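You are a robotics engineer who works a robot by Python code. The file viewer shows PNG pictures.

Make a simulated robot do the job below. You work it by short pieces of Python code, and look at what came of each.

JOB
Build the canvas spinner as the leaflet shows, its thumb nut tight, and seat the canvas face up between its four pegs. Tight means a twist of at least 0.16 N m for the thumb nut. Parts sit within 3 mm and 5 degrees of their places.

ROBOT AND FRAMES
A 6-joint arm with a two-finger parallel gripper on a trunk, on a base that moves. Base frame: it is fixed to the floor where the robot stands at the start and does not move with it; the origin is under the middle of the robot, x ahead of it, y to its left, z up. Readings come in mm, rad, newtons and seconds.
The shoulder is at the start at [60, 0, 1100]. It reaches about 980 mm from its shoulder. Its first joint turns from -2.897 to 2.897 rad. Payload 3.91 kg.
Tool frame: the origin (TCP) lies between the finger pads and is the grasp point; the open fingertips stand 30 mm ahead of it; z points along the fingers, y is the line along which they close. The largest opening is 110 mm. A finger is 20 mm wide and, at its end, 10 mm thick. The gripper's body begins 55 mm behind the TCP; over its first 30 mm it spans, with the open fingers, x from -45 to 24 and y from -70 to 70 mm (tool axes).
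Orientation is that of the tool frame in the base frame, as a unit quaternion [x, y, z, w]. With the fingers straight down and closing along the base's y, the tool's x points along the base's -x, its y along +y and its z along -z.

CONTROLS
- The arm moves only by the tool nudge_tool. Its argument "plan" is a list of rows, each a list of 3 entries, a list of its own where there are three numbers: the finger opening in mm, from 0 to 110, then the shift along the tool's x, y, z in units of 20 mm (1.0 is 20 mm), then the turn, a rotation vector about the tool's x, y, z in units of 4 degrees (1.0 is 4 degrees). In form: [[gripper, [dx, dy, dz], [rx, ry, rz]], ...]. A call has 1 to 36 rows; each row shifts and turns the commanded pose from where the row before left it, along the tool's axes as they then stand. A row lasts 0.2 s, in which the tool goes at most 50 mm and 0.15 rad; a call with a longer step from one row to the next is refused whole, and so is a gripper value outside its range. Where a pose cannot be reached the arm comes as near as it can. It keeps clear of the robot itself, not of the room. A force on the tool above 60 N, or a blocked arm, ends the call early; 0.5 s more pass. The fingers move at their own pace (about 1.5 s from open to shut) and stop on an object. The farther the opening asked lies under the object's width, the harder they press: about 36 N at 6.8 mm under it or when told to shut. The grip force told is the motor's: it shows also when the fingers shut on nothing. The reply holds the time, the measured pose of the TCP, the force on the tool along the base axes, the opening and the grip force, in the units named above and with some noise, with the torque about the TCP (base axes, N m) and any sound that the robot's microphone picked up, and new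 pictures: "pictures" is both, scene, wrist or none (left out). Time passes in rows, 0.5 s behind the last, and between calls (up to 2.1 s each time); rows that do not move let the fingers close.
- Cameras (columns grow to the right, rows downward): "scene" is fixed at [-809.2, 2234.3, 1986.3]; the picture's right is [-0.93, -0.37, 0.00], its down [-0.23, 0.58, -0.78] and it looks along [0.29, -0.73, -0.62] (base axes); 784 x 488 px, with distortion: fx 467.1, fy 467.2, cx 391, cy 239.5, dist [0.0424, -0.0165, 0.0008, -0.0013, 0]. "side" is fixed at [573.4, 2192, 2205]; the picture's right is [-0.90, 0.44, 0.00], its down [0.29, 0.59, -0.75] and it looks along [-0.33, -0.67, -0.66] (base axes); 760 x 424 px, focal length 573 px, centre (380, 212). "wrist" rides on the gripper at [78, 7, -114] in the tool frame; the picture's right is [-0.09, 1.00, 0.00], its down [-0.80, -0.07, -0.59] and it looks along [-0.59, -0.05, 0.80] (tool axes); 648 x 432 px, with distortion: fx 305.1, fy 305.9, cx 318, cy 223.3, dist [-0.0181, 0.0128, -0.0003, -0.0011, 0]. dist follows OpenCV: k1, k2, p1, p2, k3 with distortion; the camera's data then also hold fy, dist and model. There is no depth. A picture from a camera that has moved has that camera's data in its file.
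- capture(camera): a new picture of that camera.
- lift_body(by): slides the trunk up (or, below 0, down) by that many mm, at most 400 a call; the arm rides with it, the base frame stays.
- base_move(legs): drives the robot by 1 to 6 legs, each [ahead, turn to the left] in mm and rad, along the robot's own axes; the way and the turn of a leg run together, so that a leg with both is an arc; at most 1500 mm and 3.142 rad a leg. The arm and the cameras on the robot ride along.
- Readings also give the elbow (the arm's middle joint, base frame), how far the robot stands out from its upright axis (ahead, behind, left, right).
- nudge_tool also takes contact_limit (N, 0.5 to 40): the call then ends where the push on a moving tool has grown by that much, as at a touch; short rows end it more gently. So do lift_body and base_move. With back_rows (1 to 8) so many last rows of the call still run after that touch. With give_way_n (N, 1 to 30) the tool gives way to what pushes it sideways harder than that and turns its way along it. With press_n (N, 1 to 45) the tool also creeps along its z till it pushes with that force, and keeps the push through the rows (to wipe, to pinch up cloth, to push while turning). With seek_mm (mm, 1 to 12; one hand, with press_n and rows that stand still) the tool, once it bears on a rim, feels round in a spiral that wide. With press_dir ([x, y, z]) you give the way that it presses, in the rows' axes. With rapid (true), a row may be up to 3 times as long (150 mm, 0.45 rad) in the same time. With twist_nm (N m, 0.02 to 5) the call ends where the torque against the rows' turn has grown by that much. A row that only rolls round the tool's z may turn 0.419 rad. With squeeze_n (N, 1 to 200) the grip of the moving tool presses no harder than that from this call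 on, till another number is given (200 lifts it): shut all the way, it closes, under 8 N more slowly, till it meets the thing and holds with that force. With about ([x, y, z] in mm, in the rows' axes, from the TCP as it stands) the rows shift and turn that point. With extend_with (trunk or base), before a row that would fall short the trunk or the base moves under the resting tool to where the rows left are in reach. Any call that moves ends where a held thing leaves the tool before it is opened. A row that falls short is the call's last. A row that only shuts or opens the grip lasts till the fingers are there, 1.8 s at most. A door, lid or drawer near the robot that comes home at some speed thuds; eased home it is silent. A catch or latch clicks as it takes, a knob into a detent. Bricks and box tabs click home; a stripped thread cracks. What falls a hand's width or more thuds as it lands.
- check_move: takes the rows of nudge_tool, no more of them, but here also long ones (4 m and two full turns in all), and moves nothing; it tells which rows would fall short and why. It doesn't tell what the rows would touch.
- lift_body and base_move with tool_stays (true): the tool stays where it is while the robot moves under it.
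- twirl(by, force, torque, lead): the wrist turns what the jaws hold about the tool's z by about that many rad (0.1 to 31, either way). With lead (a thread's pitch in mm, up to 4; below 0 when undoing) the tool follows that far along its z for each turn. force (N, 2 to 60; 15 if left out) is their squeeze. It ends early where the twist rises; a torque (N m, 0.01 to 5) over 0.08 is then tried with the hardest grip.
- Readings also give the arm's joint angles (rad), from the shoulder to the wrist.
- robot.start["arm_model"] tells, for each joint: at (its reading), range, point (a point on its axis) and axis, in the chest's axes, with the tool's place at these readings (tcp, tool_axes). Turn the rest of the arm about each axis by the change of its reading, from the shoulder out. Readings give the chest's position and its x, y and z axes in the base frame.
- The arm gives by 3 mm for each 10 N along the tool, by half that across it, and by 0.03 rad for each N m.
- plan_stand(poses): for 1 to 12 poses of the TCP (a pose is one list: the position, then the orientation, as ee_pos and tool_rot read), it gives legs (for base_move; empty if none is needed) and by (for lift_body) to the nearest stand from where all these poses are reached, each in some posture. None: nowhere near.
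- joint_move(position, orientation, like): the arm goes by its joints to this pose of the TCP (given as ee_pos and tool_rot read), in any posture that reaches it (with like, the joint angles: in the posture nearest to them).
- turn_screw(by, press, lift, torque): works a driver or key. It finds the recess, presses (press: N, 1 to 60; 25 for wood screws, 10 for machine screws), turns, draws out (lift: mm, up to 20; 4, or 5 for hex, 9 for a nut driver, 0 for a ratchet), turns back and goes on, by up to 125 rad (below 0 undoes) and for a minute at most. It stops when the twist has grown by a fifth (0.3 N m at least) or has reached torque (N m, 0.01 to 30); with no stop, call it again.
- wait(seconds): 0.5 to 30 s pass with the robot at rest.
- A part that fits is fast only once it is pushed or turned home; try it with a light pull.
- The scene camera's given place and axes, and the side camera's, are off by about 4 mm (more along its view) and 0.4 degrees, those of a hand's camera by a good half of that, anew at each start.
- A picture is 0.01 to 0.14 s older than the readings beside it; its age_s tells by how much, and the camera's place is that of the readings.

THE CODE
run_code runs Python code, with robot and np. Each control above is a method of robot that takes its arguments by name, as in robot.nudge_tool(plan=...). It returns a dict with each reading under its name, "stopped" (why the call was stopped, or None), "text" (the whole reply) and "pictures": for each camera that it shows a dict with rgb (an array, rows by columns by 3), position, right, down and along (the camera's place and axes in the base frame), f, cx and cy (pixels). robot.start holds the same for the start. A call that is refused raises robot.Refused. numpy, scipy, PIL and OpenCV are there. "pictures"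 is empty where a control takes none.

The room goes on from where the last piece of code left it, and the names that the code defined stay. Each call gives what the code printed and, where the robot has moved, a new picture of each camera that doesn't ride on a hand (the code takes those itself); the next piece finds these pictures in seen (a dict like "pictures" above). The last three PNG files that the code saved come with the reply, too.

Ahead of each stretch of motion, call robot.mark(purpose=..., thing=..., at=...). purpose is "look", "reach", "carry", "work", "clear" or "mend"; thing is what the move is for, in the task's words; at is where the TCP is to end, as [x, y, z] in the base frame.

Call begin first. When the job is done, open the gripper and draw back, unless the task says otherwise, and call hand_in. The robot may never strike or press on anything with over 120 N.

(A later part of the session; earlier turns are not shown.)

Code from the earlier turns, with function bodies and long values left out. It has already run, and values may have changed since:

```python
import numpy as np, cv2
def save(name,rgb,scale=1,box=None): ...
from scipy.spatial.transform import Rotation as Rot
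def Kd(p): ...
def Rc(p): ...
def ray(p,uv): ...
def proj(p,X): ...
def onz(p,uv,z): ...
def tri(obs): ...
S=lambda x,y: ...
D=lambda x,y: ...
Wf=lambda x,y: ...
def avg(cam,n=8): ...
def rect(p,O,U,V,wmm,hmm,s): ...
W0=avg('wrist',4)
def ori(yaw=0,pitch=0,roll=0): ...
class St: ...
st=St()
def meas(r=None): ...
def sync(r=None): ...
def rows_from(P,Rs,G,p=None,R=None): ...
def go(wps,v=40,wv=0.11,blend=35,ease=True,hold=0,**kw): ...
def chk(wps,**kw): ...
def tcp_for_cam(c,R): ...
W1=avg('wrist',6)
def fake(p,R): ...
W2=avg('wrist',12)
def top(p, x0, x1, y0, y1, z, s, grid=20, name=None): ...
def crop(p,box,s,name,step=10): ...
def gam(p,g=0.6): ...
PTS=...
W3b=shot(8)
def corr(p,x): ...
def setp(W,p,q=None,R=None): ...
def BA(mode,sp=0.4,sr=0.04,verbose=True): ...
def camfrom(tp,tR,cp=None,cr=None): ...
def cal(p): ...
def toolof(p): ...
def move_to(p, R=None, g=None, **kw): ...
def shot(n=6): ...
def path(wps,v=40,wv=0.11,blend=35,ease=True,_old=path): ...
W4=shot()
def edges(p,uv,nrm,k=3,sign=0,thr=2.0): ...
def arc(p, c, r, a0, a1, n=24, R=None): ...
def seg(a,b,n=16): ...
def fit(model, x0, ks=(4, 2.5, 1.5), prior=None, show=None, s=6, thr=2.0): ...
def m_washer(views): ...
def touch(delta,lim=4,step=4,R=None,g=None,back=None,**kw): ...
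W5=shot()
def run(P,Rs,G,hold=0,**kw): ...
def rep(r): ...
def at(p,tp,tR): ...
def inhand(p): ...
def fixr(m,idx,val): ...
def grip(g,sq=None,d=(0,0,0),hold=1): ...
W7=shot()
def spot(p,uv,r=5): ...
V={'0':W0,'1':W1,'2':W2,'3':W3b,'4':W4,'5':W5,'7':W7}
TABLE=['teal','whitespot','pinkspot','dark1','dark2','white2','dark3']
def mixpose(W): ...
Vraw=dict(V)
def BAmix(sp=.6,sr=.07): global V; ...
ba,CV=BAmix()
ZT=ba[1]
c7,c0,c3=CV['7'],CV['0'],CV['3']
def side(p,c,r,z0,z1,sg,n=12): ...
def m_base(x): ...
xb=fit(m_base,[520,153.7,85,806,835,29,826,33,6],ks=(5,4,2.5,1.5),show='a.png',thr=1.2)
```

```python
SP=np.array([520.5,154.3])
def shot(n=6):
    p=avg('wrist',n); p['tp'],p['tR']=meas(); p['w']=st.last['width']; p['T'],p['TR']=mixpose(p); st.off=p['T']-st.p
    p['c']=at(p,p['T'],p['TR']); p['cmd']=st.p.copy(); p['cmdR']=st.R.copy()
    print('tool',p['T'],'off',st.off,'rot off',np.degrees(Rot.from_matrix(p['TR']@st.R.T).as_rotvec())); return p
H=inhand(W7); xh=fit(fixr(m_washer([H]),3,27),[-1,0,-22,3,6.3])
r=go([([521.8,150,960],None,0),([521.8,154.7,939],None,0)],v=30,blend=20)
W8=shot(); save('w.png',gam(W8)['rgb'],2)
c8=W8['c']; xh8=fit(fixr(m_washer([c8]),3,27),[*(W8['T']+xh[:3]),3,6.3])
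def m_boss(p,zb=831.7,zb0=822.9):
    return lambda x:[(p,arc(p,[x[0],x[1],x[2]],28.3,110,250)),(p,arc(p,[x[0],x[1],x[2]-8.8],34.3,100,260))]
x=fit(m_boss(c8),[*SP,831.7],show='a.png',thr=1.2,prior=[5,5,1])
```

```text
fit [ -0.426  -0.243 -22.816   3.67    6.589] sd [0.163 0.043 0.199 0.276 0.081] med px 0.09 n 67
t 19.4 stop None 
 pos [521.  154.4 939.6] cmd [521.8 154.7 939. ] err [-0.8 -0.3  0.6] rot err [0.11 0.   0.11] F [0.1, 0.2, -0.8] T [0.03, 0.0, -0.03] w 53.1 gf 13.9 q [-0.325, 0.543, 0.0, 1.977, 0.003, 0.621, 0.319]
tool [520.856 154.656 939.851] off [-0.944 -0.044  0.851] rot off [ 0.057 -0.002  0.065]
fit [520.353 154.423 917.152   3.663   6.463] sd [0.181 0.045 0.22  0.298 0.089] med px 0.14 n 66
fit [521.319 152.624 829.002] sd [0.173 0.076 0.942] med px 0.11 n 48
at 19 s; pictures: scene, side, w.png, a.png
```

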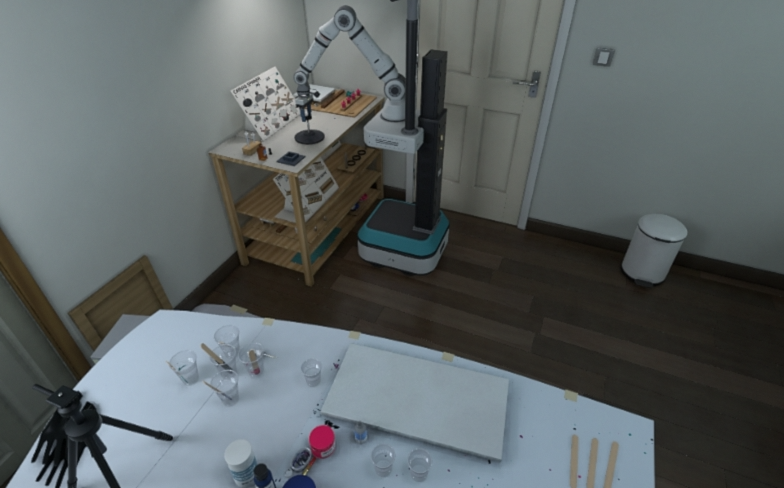

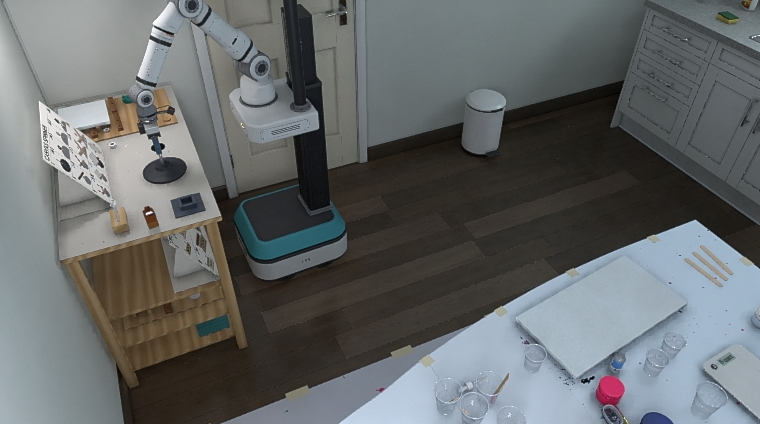

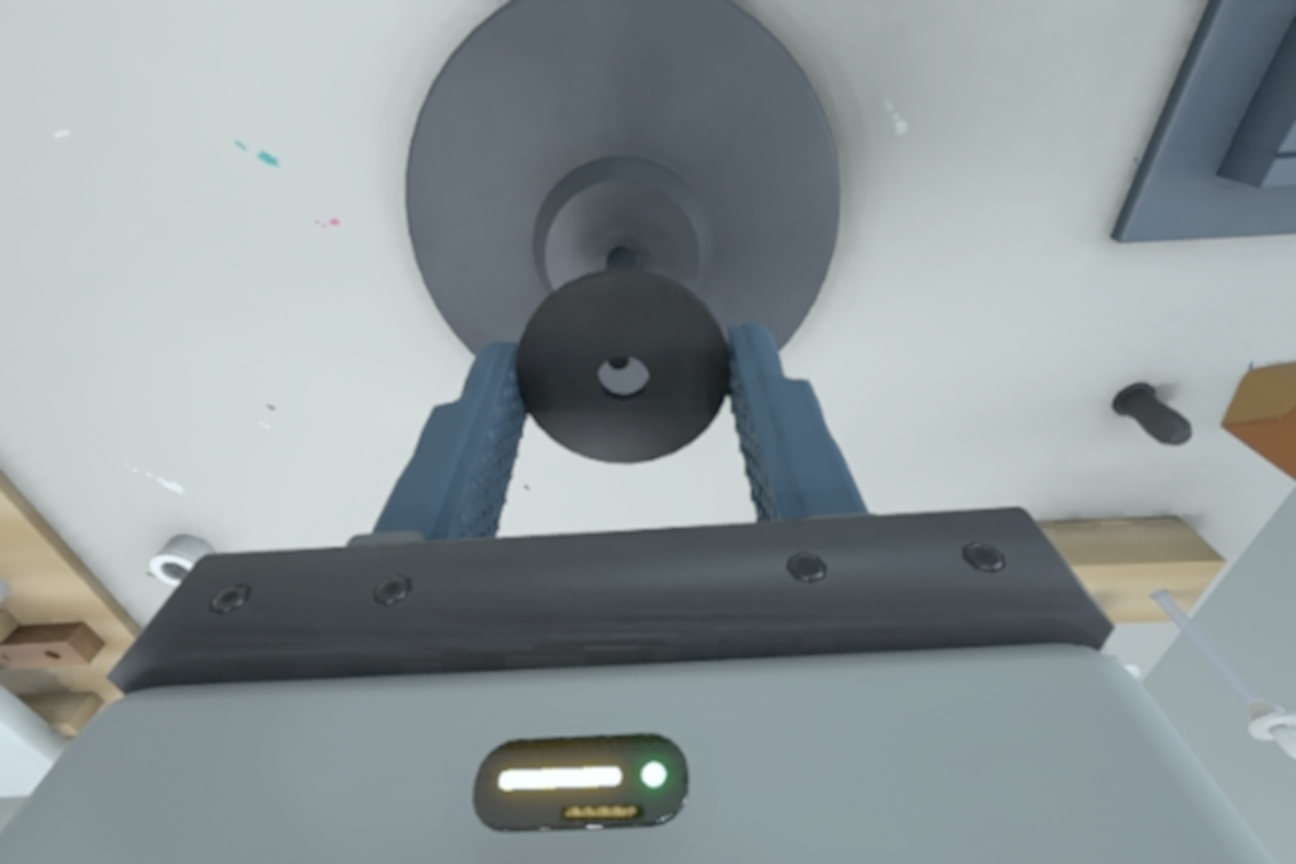

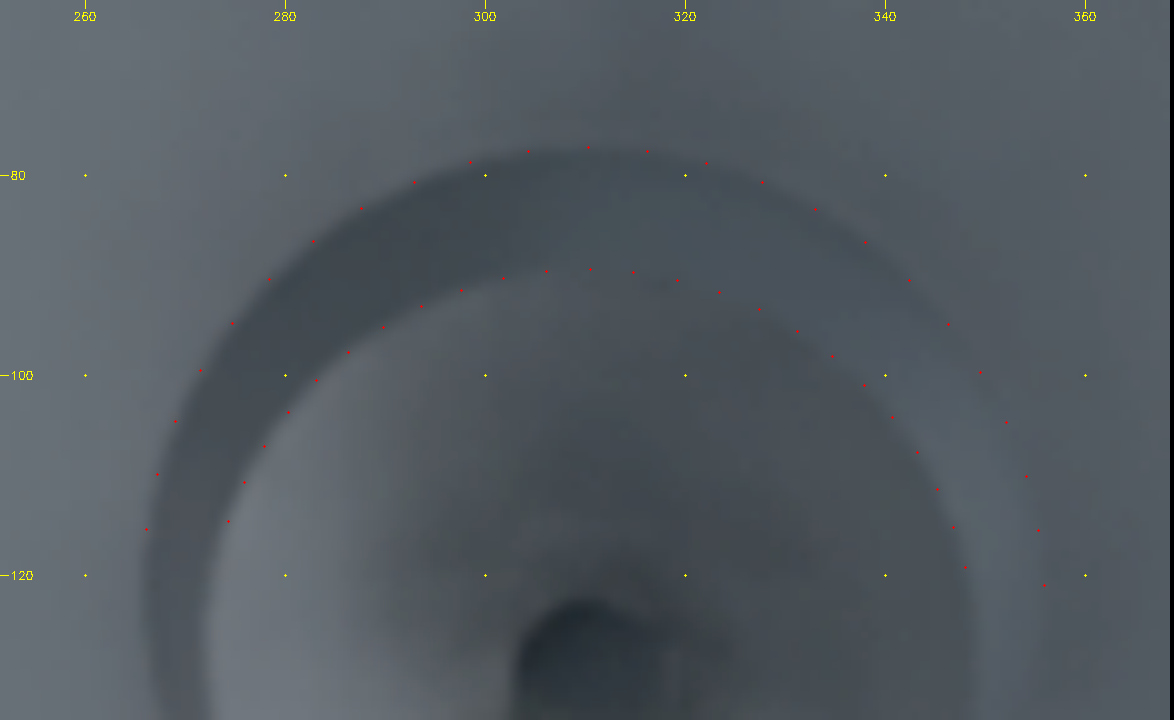

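```python
Vraw['8']=W8
PTS['teal']['8']=spot(W8,(133.5,79)); PTS['whitespot']['8']=spot(W8,(30.5,66.5),7); PTS['pinkspot']['8']=spot(W8,(167,111),4); PTS['dark1']['8']=spot(W8,(135,203.3))
PTS['white2']['8']=spot(W8,(86,243),8); PTS['white3']={'7':spot(W7,(536.5,56.5),5),'8':spot(W8,(450,63),5)}; PTS['bar2']['8']=spot(W8,(26.3,327),5); PTS['dark4']={'8':spot(W8,(263,243.5),4),'3':spot(W3b,(593.8,278.5),4)}
TABLE+=['white3','dark4']
ba,CV=BAmix(); MOUNT=ba[0].copy(); ZT=ba[1]; c7,c0,c8=CV['7'],CV['0'],CV['8']
def m_base2(x):
    cx,cy,R,ze,zb,rb,zb0,rb0,rs=x; o=m_base(x)
    o+=[(c8,arc(c8,[cx,cy,ze],R,45,80,12)),(c8,arc(c8,[cx,cy,ze],R,-80,-45,12)),(c8,arc(c8,[cx,cy,zb],rb,90,270)),(c8,arc(c8,[cx,cy,zb0],rb0,90,270))]
    return o
xb=fit(m_base2,xb,ks=(3,2,1.5),thr=1.2)
xh8=fit(fixr(m_washer([c8]),3,27),[*xh8[:3],3,6.3],ks=(4,3,1.5))
print('corr',xb[:2]-xh8[:2])
crop(gam(W8),(290,165,335,210),20,'a.png',step=5)
print(proj(c8,[[xb[0]+4.5,xb[1],906],[xb[0],xb[1],906]]))
```

```text
cam cost 21.7 px rms 0.09702034234278518 mount [ 2.836 -2.125  2.247] [ 0.008 -0.208  0.271] sd [0.234 0.341 0.683] [0.072 0.063 0.064] table 797.2103141087903 0.8031936705403742
 fing [ 0.765  1.174 -0.118  0.07   0.028 -1.269 -0.498 -1.491  1.181 -1.063]
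[[ 0.115  0.153  0.021  0.039 -0.019  0.033]
 [-0.491 -0.146 -0.061 -0.015  0.057 -0.029]
 [-0.081 -0.783 -0.417 -0.09   0.031 -0.03 ]
 [ 0.248  0.219  0.003  0.031  0.021  0.004]
 [-1.1    0.241 -0.569  0.012  0.002 -0.005]
 [ 0.731  0.243  0.209  0.018 -0.029  0.003]
 [ 0.145  0.312  0.347  0.029 -0.023  0.005]
 [ 0.417 -0.12   0.022 -0.006 -0.041  0.022]]
fit [520.166 153.428  83.873 809.398 832.24   27.986 823.166  33.866   6.014] sd [0.048 0.037 0.162 0.311 0.133 0.048 0.132 0.055 0.047] med px 0.13 n 266
fit [520.288 154.948 917.112   3.675   6.466] sd [0.18  0.045 0.22  0.297 0.088] med px 0.14 n 66
corr [-0.122 -1.52 ]
[[309.444 185.938]
 [308.628 178.558]]
at 19 s; pictures: a.png
```

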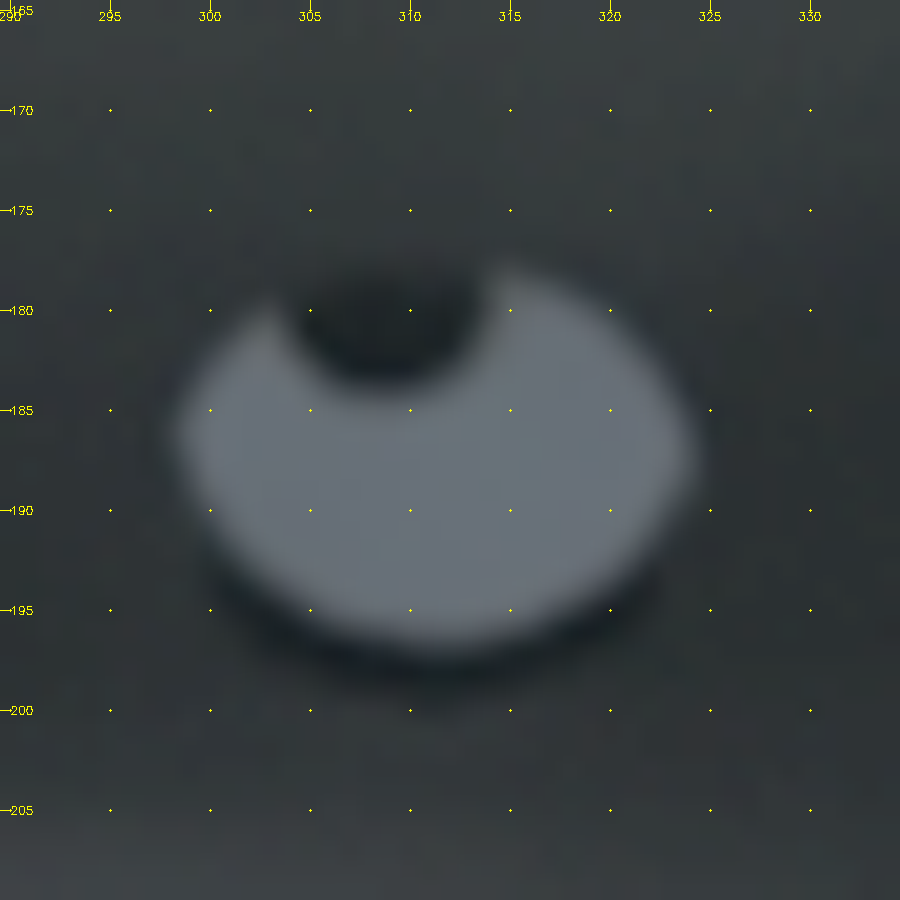

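```python
SP=xb[:2].copy(); XB=xb.copy()
def down(dxy,dz,lim=4,first=4,step=5,**kw):
    p0=st.p.copy(); a=p0+[dxy[0],dxy[1],-first]; n=int(np.ceil((dz-first)/step))
    P=[a]+[a-[0,0,(dz-first)*(i+1)/n] for i in range(n)]
    return run(P,[st.R]*len(P),[st.g]*len(P),contact_limit=lim,**kw)
r=down((-0.1,-1.5),79,lim=4,first=3)
W9=shot(); save('w.png',gam(W9)['rgb'],2)
```

```text
t 21.3 stop stopped in row 7: the force on the tool changed by as much as was asked; the commanded pose now lies on the row's line, as far along as the tool got 
 pos [518.  153.6 915.5] cmd [521.7   153.2   915.498] err [-3.7  0.4  0. ] rot err [0.11 0.   0.11] F [0.8, 0.1, 0.2] T [0.01, 0.01, -0.02] w 53.1 gf 14.0 q [-0.321, 0.586, 0.0, 1.986, 0.003, 0.569, 0.316]
tool [519.338 153.635 915.649] off [-2.362  0.435  0.152] rot off [ 0.078 -0.052  0.162]
at 21 s; pictures: scene, side, w.png
```

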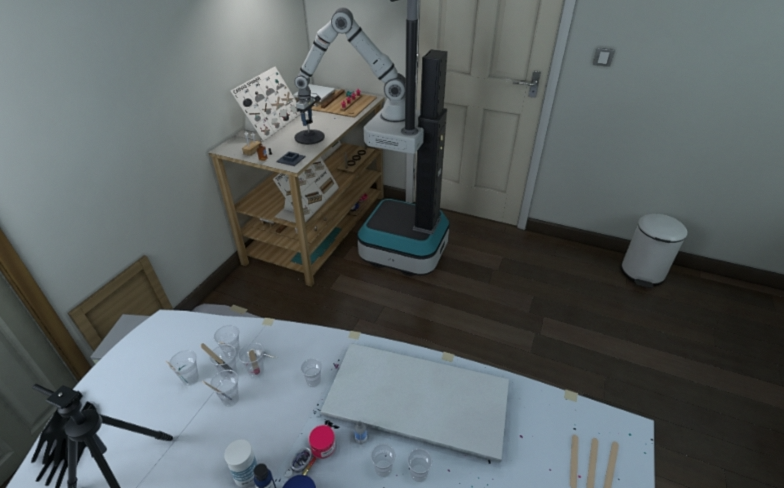

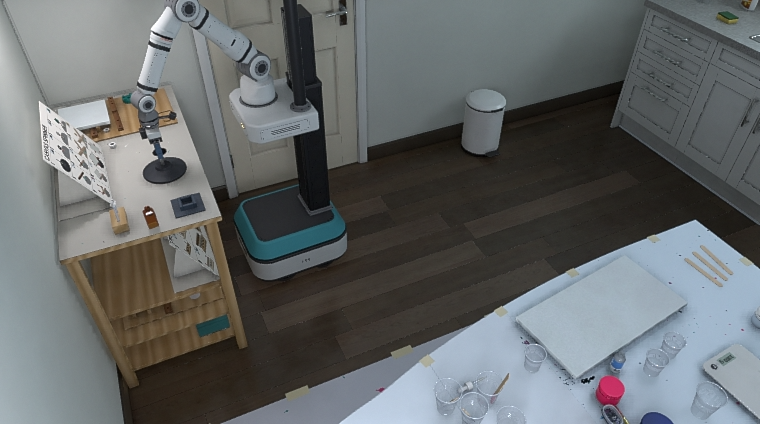

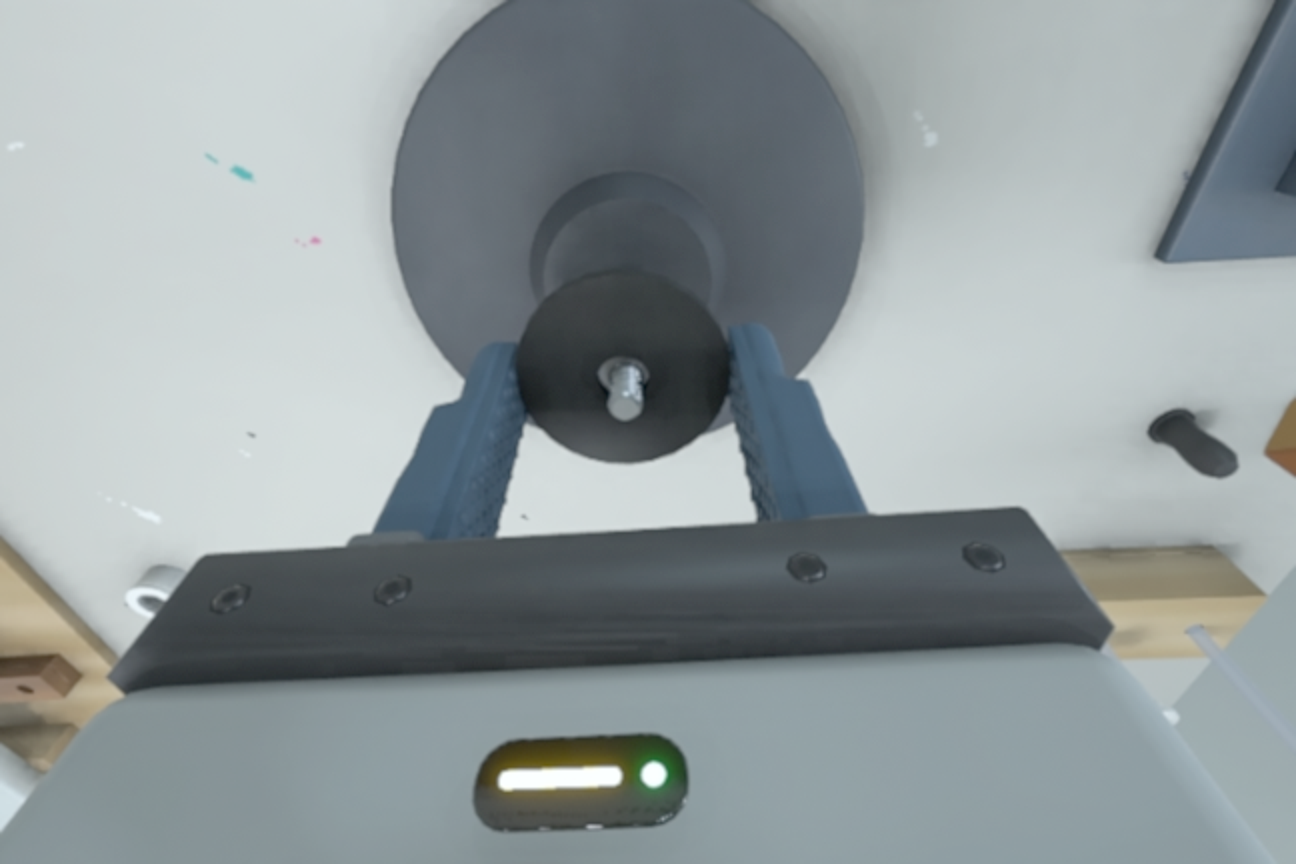

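```python
def m_spin(p,arcs=((35,110),(-110,-35)),boss=True):
    cx,cy,R,ze,zb,rb,zb0,rb0,rs=XB
    def m(x):
        o=[(p,arc(p,[x[0],x[1],(ze if abs(a+b)/2<95 else ZT+3)+x[2]],R,a,b,16)) for a,b in arcs]
        if boss: o+=[(p,arc(p,[x[0],x[1],zb0+x[2]],rb0,100,260)),(p,arc(p,[x[0],x[1],zb+x[2]],rb,110,250))]
        return o
    return m
c9=W9['c']
xs=fit(m_spin(c9,((55,90),(-90,-55))),[*SP,0],thr=1.2,prior=[5,5,1.5],show='b.png')
xh9=fit(lambda x:[(c9,arc(c9,x,27,-75,75)),(c9,arc(c9,x-[0,0,3.6],27,105,255))],W9['T']+xh[:3],thr=1.2)
print(xs[:2]-xh9[:2])
crop(gam(W9),(285,165,340,220),18,'a.png',step=5)
```

```text
fit [519.084 153.872  -0.738] sd [0.05  0.038 0.121] med px 0.08 n 80
fit [518.687 153.375 893.222] sd [0.093 0.053 0.154] med px 0.12 n 45
[0.397 0.498]
at 21 s; pictures: b.png, a.png
```

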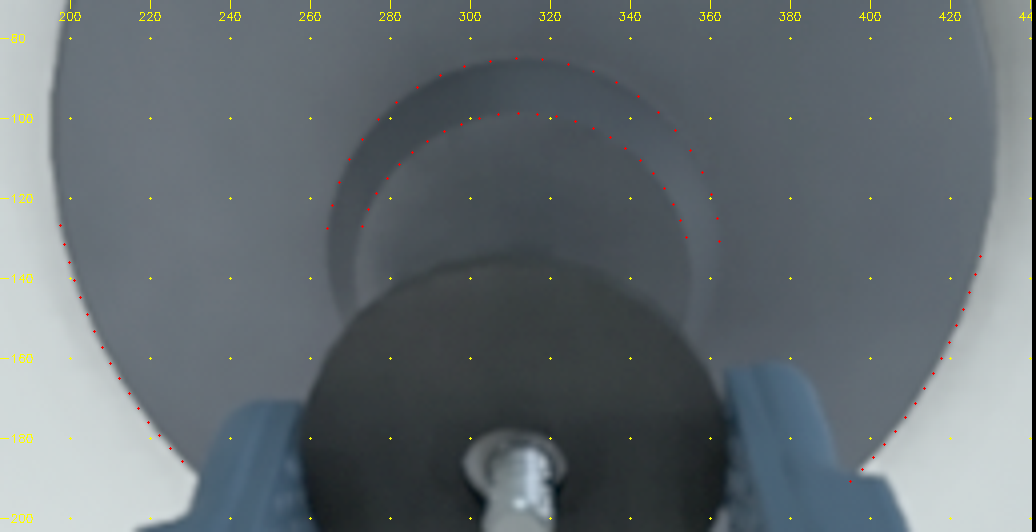

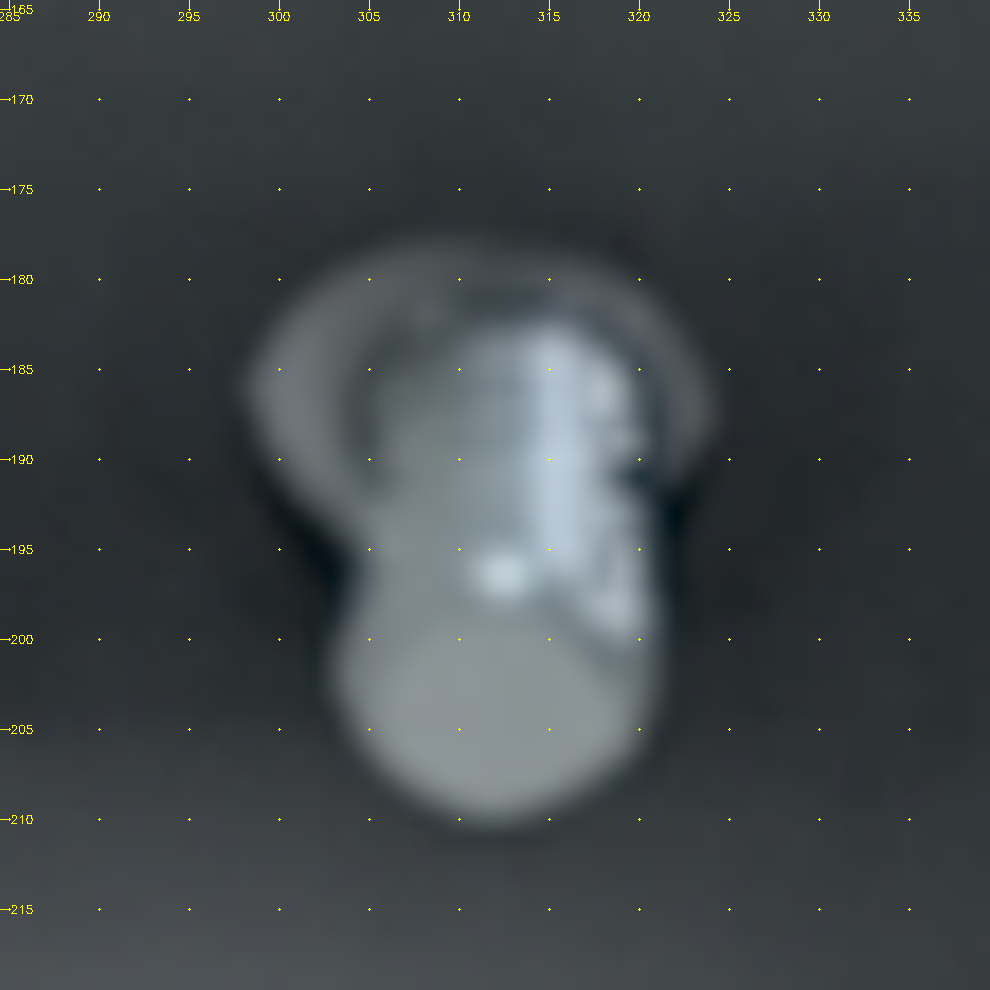

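```python
r=down((0.2,0.55),55,lim=7,first=0.3)
W10=shot(); save('w.png',gam(W10)['rgb'],2)
```

```text
t 22.7 stop stopped in row 5: the force on the tool changed by as much as was asked; the commanded pose now lies on the row's line, as far along as the tool got 
 pos [520.9 154.  905.9] cmd [521.9   153.75  905.898] err [-1.   0.2  0. ] rot err [0.23 0.   0.11] F [1.5, 3.7, -0.9] T [0.05, -0.02, -0.04] w 53.1 gf 13.6 q [-0.319, 0.606, 0.0, 1.986, 0.005, 0.548, 0.312]
tool [520.629 153.631 906.47 ] off [-1.271 -0.119  0.573] rot off [0.176 0.021 0.168]
at 23 s; pictures: scene, side, w.png
```

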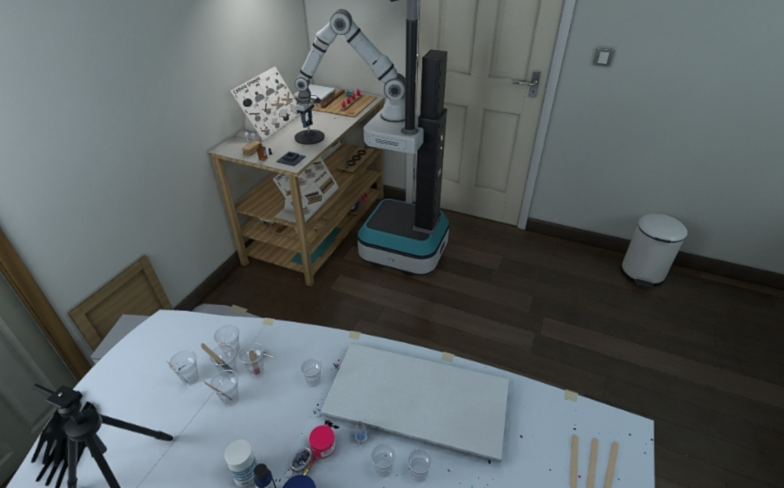

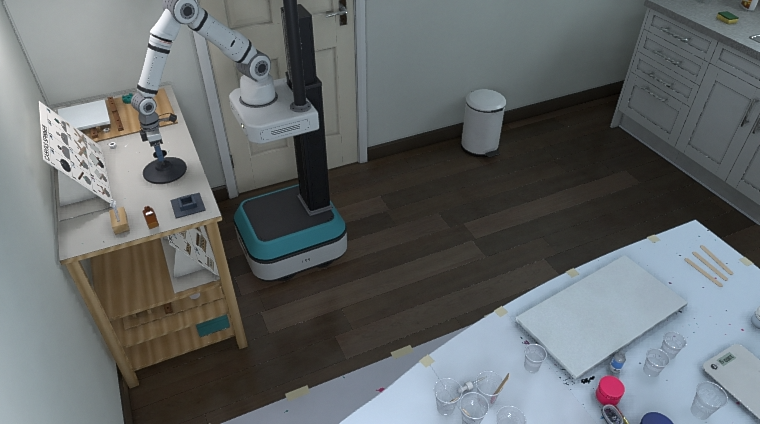

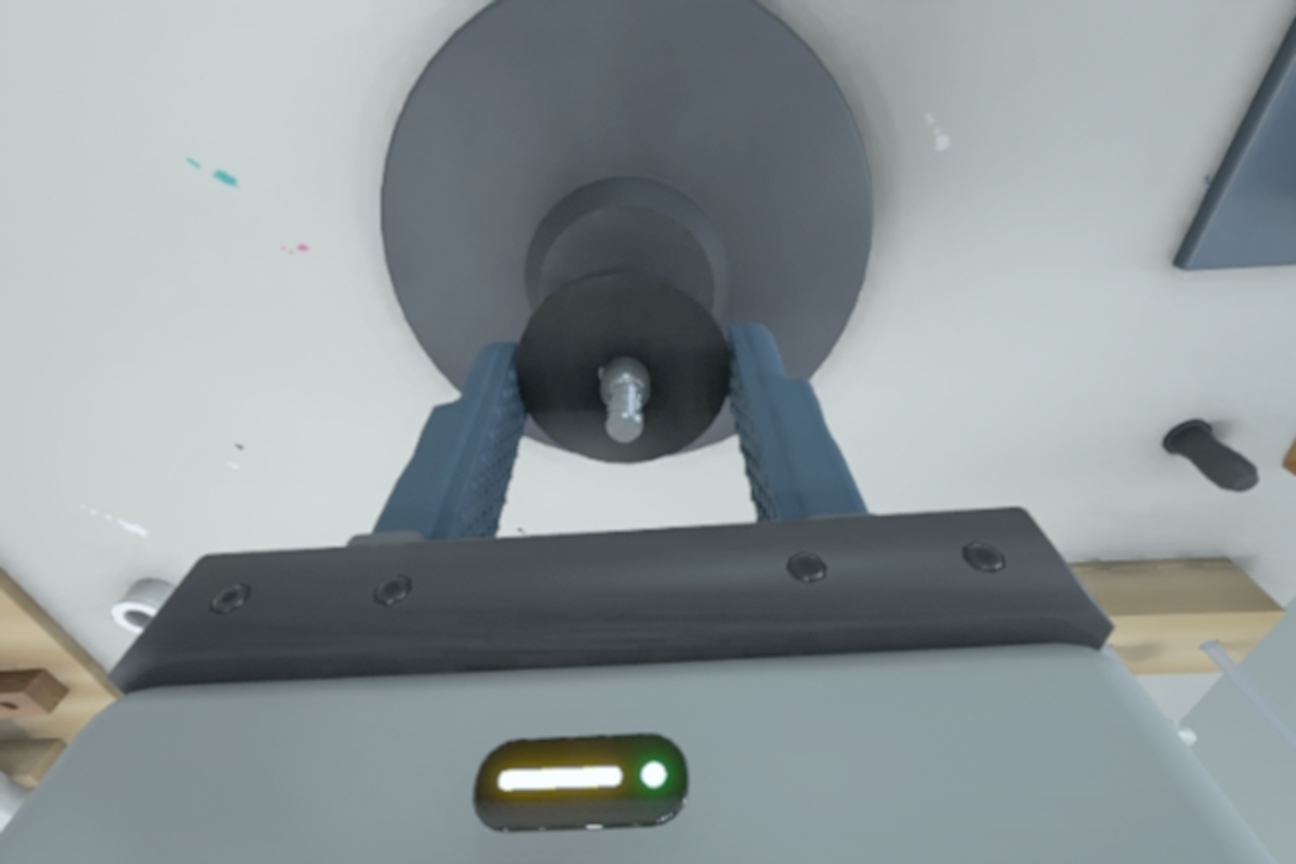

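```python
r=down((0.3,0.8),45,lim=8,first=0.3)
W10=shot(); save('w.png',gam(W10)['rgb'],2)
```

```text
t 25.3 stop stopped in row 10: the force on the tool changed by as much as was asked; the commanded pose now lies on the row's line, as far along as the tool got 
 pos [520.6 153.1 867.8] cmd [522.2   154.55  867.798] err [-1.6 -1.5  0. ] rot err [0.11 0.11 0.11] F [0.6, 0.7, -0.5] T [0.01, -0.04, -0.01] w 53.1 gf 13.5 q [-0.321, 0.686, 0.0, 1.983, 0.003, 0.475, 0.316]
tool [520.478 153.304 867.942] off [-1.722 -1.246  0.144] rot off [0.063 0.192 0.154]
at 25 s; pictures: scene, side, w.png
```

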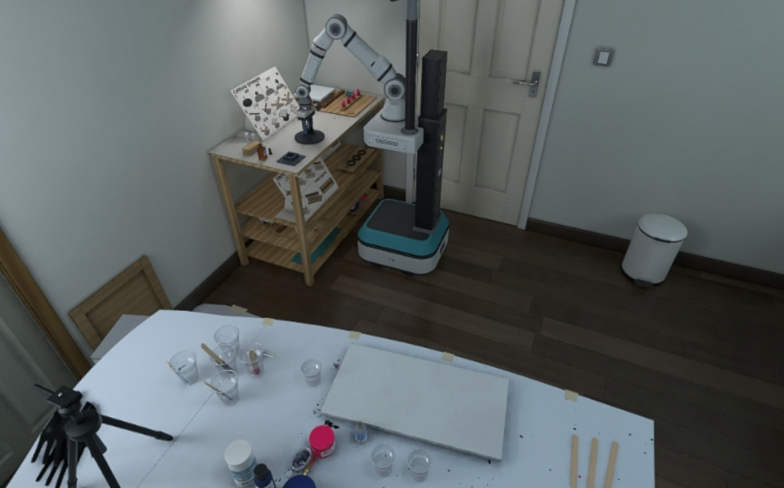

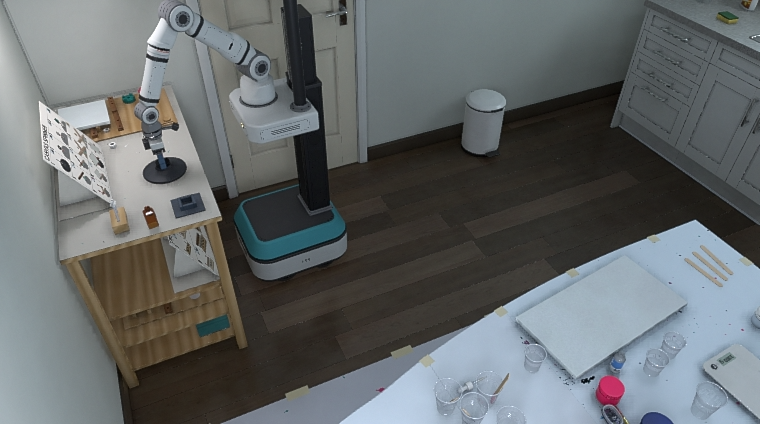

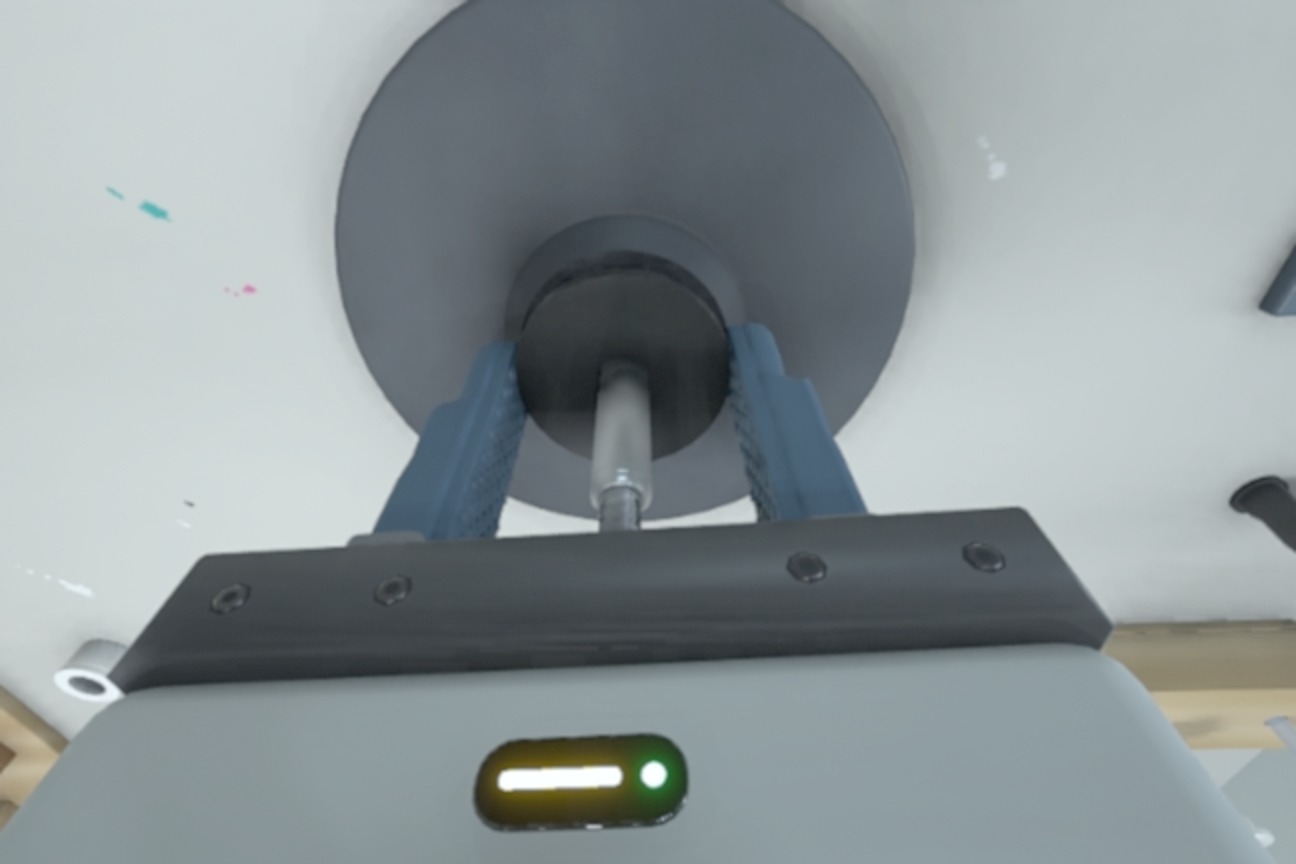

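```python
c=W10['c']
xs=fit(m_spin(c,((65,100),(-100,-65))),[*SP,0],thr=1.2,prior=[5,5,3],show='b.png')
xh9=fit(lambda x:[(c,arc(c,x,27,-75,-30)),(c,arc(c,x,27,30,75)),(c,arc(c,x-[0,0,3.6],27,105,255))],W10['T']+xh[:3],thr=1.2)
print('boss top',XB[4]+xs[2],'washer bottom',xh9[2]-3.6,'tips',W10['T'][2]-30)
print(st.last['text'])
```

```text
fit [519.711 153.23   -0.369] sd [0.046 0.034 0.085] med px 0.2 n 79
fit [519.412 153.136 846.005] sd [0.103 0.035 0.137] med px 0.1 n 65
boss top 831.8709657119297 washer bottom 842.4051318514073 tips 837.9416798225323
t: 25.3
ee_pos: [520.6, 153.1, 867.8]
tool_rot: [-0.001, 1.0, 0.001, -0.001]
contact_force: [0.6, 0.7, -0.5]
wrist_torque: [0.01, -0.04, -0.01]
width: 53.1
grasp_force: 13.5
joint angles: [-0.321, 0.686, 0.0, 1.983, 0.003, 0.475, 0.316]
elbow: [327.3, 91.5, 1387.7]
joints allow a turn about the tool's z of: [2.618, -3.316]
trunk travel left (down, up): [-525.0, 85.0]
robot x, y, heading: [0.7, -1.1, -0.0]
stands out: [576.0, 260.0, 263.0, 263.0]
chest position: [-0.9, -0.1, 1100.1]
chest axes: [[1.0, 0.0001, -0.0003], [-0.0001, 1.0, -0.0001], [0.0003, 0.0001, 1.0]]
stopped in row 10: the force on the tool changed by as much as was asked; the commanded pose now lies on the row's line, as far along as the tool got
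at 25 s; pictures: b.png
```

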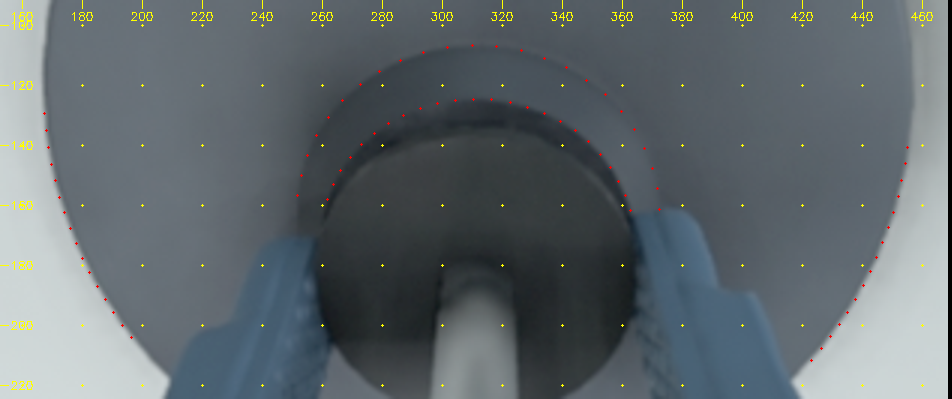

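```python
r=down((0.1,0.1),7.5,lim=6,first=1.5,step=1.5)
W10=shot(); c=W10['c']
xs=fit(m_spin(c,((65,100),(-100,-65)),boss=False),[*SP,0],thr=1.2,prior=[5,5,3])
print('boss top',XB[4]+xs[2],'tips',W10['T'][2]-30)
save('w.png',gam(W10)['rgb'],2)
```

```text
t 26.8 stop stopped in row 5: the force on the tool changed by as much as was asked; the commanded pose now lies on the row's line, as far along as the tool got 
 pos [520.4 154.3 864.8] cmd [522.3   154.65  864.798] err [-1.9 -0.3  0. ] rot err [0.11 0.   0.11] F [-0.2, 0.1, 1.1] T [-0.03, -0.04, -0.01] w 53.1 gf 13.6 q [-0.321, 0.693, 0.0, 1.981, 0.002, 0.468, 0.318]
tool [520.451 153.248 865.688] off [-1.849 -1.402  0.89 ] rot off [0.091 0.106 0.155]
fit [518.259 153.588   0.376] sd [0.229 0.046 0.085] med px 0.07 n 35
boss top 832.6164383670496 tips 835.6878267634884
at 27 s; pictures: scene, side, w.png
```

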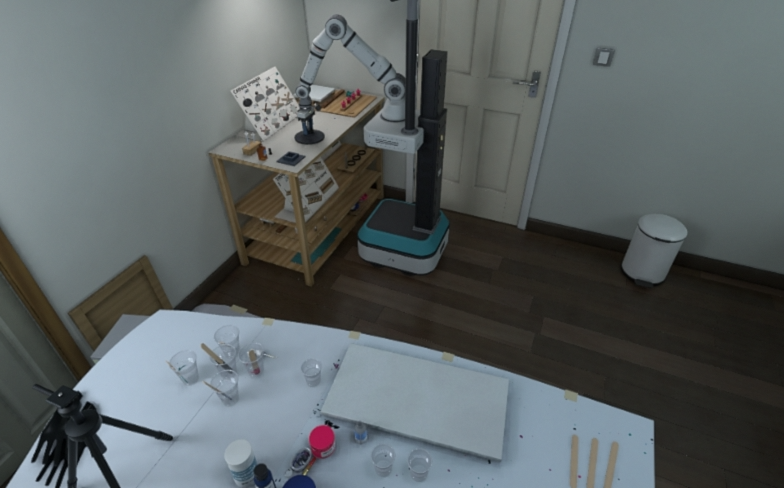

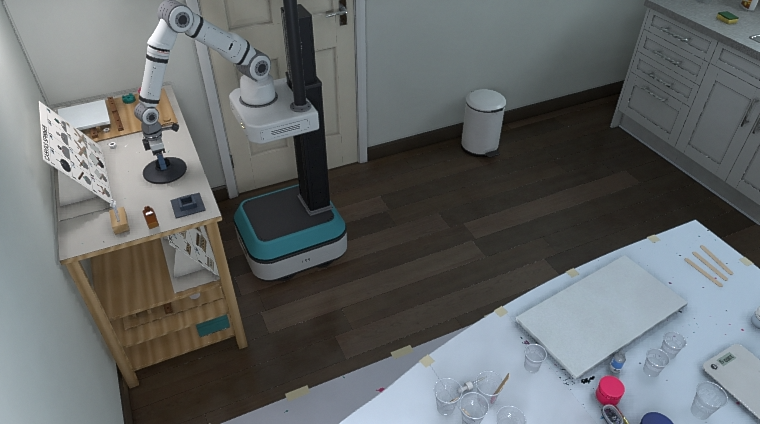

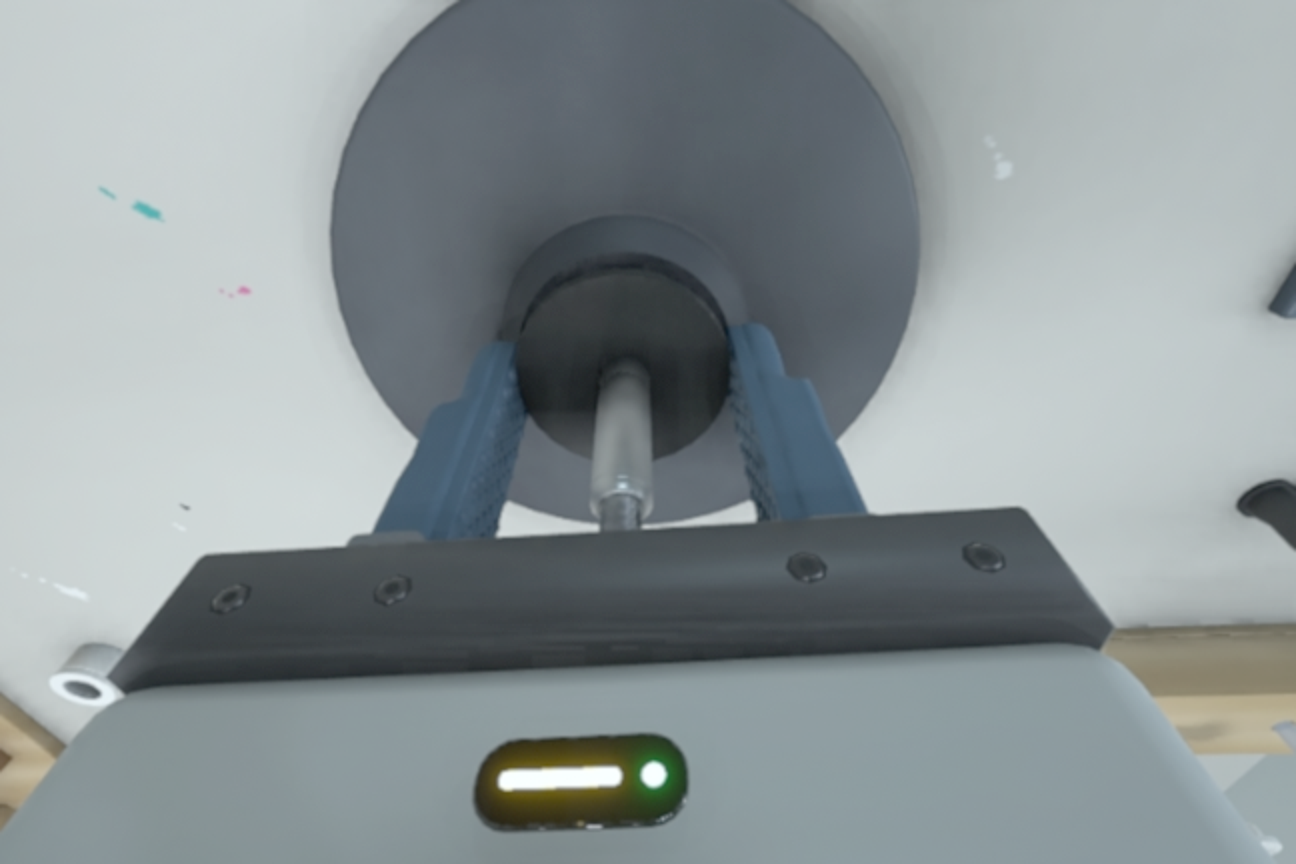

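```python
c1,c2,c3=CV['1'],CV['2'],CV['3']
def sq(x,u,v,z):
    a=np.radians(x[2]); return np.array([x[0]+u*np.cos(a)-v*np.sin(a),x[1]+u*np.sin(a)+v*np.cos(a),z])
def m_canvas(x):
    h=x[3];zt=x[4];zb=x[5]; L=lambda p,a,b,z,n=14:(p,seg(sq(x,*a,z),sq(x,*b,z),n))
    return [L(c1,(-h,-90),(-h,90),zt),L(c1,(-h,-70),(-h,85),zb),L(c1,(-70,h),(20,h),zt),L(c1,(-70,-h),(15,-h),zt),
            L(c2,(h,-90),(h,90),zt),L(c2,(-75,h),(90,h),zb),L(c7,(-h,70),(-h,95),zb,6),L(c7,(-h,70),(-h,95),zt,6),L(c7,(-90,h),(-60,h),zb,8)]
xc=fit(m_canvas,[766,-358,-1,100,846,831],ks=(3,2,1.5),show='a.png')
def m_bar1(x):
    L=lambda p,a,b,z,n=14:(p,seg(sq(x,*a,z),sq(x,*b,z),n)); w_=x[3]; l=x[4]; zt=x[5]; zb=x[6]
    return [L(c1,(w_,20),(w_,140),zt),L(c1,(w_,-20),(w_,-100),zt),L(c1,(-w_,20),(-w_,140),zt),L(c1,(-w_,-20),(-w_,-140),zt),L(c1,(-w_,-140),(-w_,140),zb),L(c1,(-8,l),(8,l),zt,6),L(c1,(-8,-l),(8,-l),zt,6),
            L(c7,(w_,105),(w_,145),zt,8),L(c7,(-w_,105),(-w_,145),zt,8),L(c7,(-w_,105),(-w_,145),zb,8),L(c7,(-8,l),(8,l),zb,6)]
xl=fit(m_bar1,[637,-370,0.5,12,150,821.8,806],ks=(3,2,1.5),show='b.png')
for nm,uv in dict(centre=(290.4,151),h1=(170.3,169.2),h3=(216,164),h4=(366.3,149.4),h6=(416.2,144.4)).items(): print(nm,onz(c1,uv,821.8))
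print('rail1',onz(c2,(84,33.5),831),onz(c2,(95,49),831),'rail2',onz(c2,(142.5,110.5),831),onz(c2,(149,119),831))
print('peg tips',[tri([(c3,a),(CV['4'],b)]) for a,b in [((114,246),(39,327))]])
print('table edge',onz(c3,(30,27.5),ZT),onz(c3,(450,3.5),ZT),onz(CV['5'],(30,33.5),ZT),onz(CV['5'],(500,9),ZT),onz(c0,(600,158),ZT))
```

```text
fit [ 766.428 -358.605   -0.669   99.862  845.839  832.272] sd [0.175 0.097 0.06  0.085 0.186 0.131] med px 0.12 n 103
fit [ 638.364 -369.072    1.129   12.054  150.075  821.677  806.836] sd [0.126 0.115 0.029 0.058 0.125 0.197 0.158] med px 0.08 n 107
centre [ 631.341 -367.474  821.8  ]
h1 [ 641.466 -502.951  821.8  ]
h3 [ 639.688 -450.681  821.8  ]
h4 [ 636.843 -287.175  821.8  ]
h6 [ 635.631 -234.859  821.8  ]
rail1 [ 714.946 -247.762  831.   ] [ 729.362 -248.742  831.   ] rail2 [ 804.758 -249.173  831.   ] [ 818.143 -249.298  831.   ]
peg tips [(array([ 498.894, -388.561,  868.875]), [array([-0.6, -0.4]), array([0.9, 0.4])])]
table edge [ 360.264 -418.242  797.21 ] [ 369.026 -131.261  797.21 ] [ 362.77  -339.752  797.21 ] [ 369.633 -141.175  797.21 ] [367.51   64.698 797.21 ]
at 27 s; pictures: a.png, b.png
```

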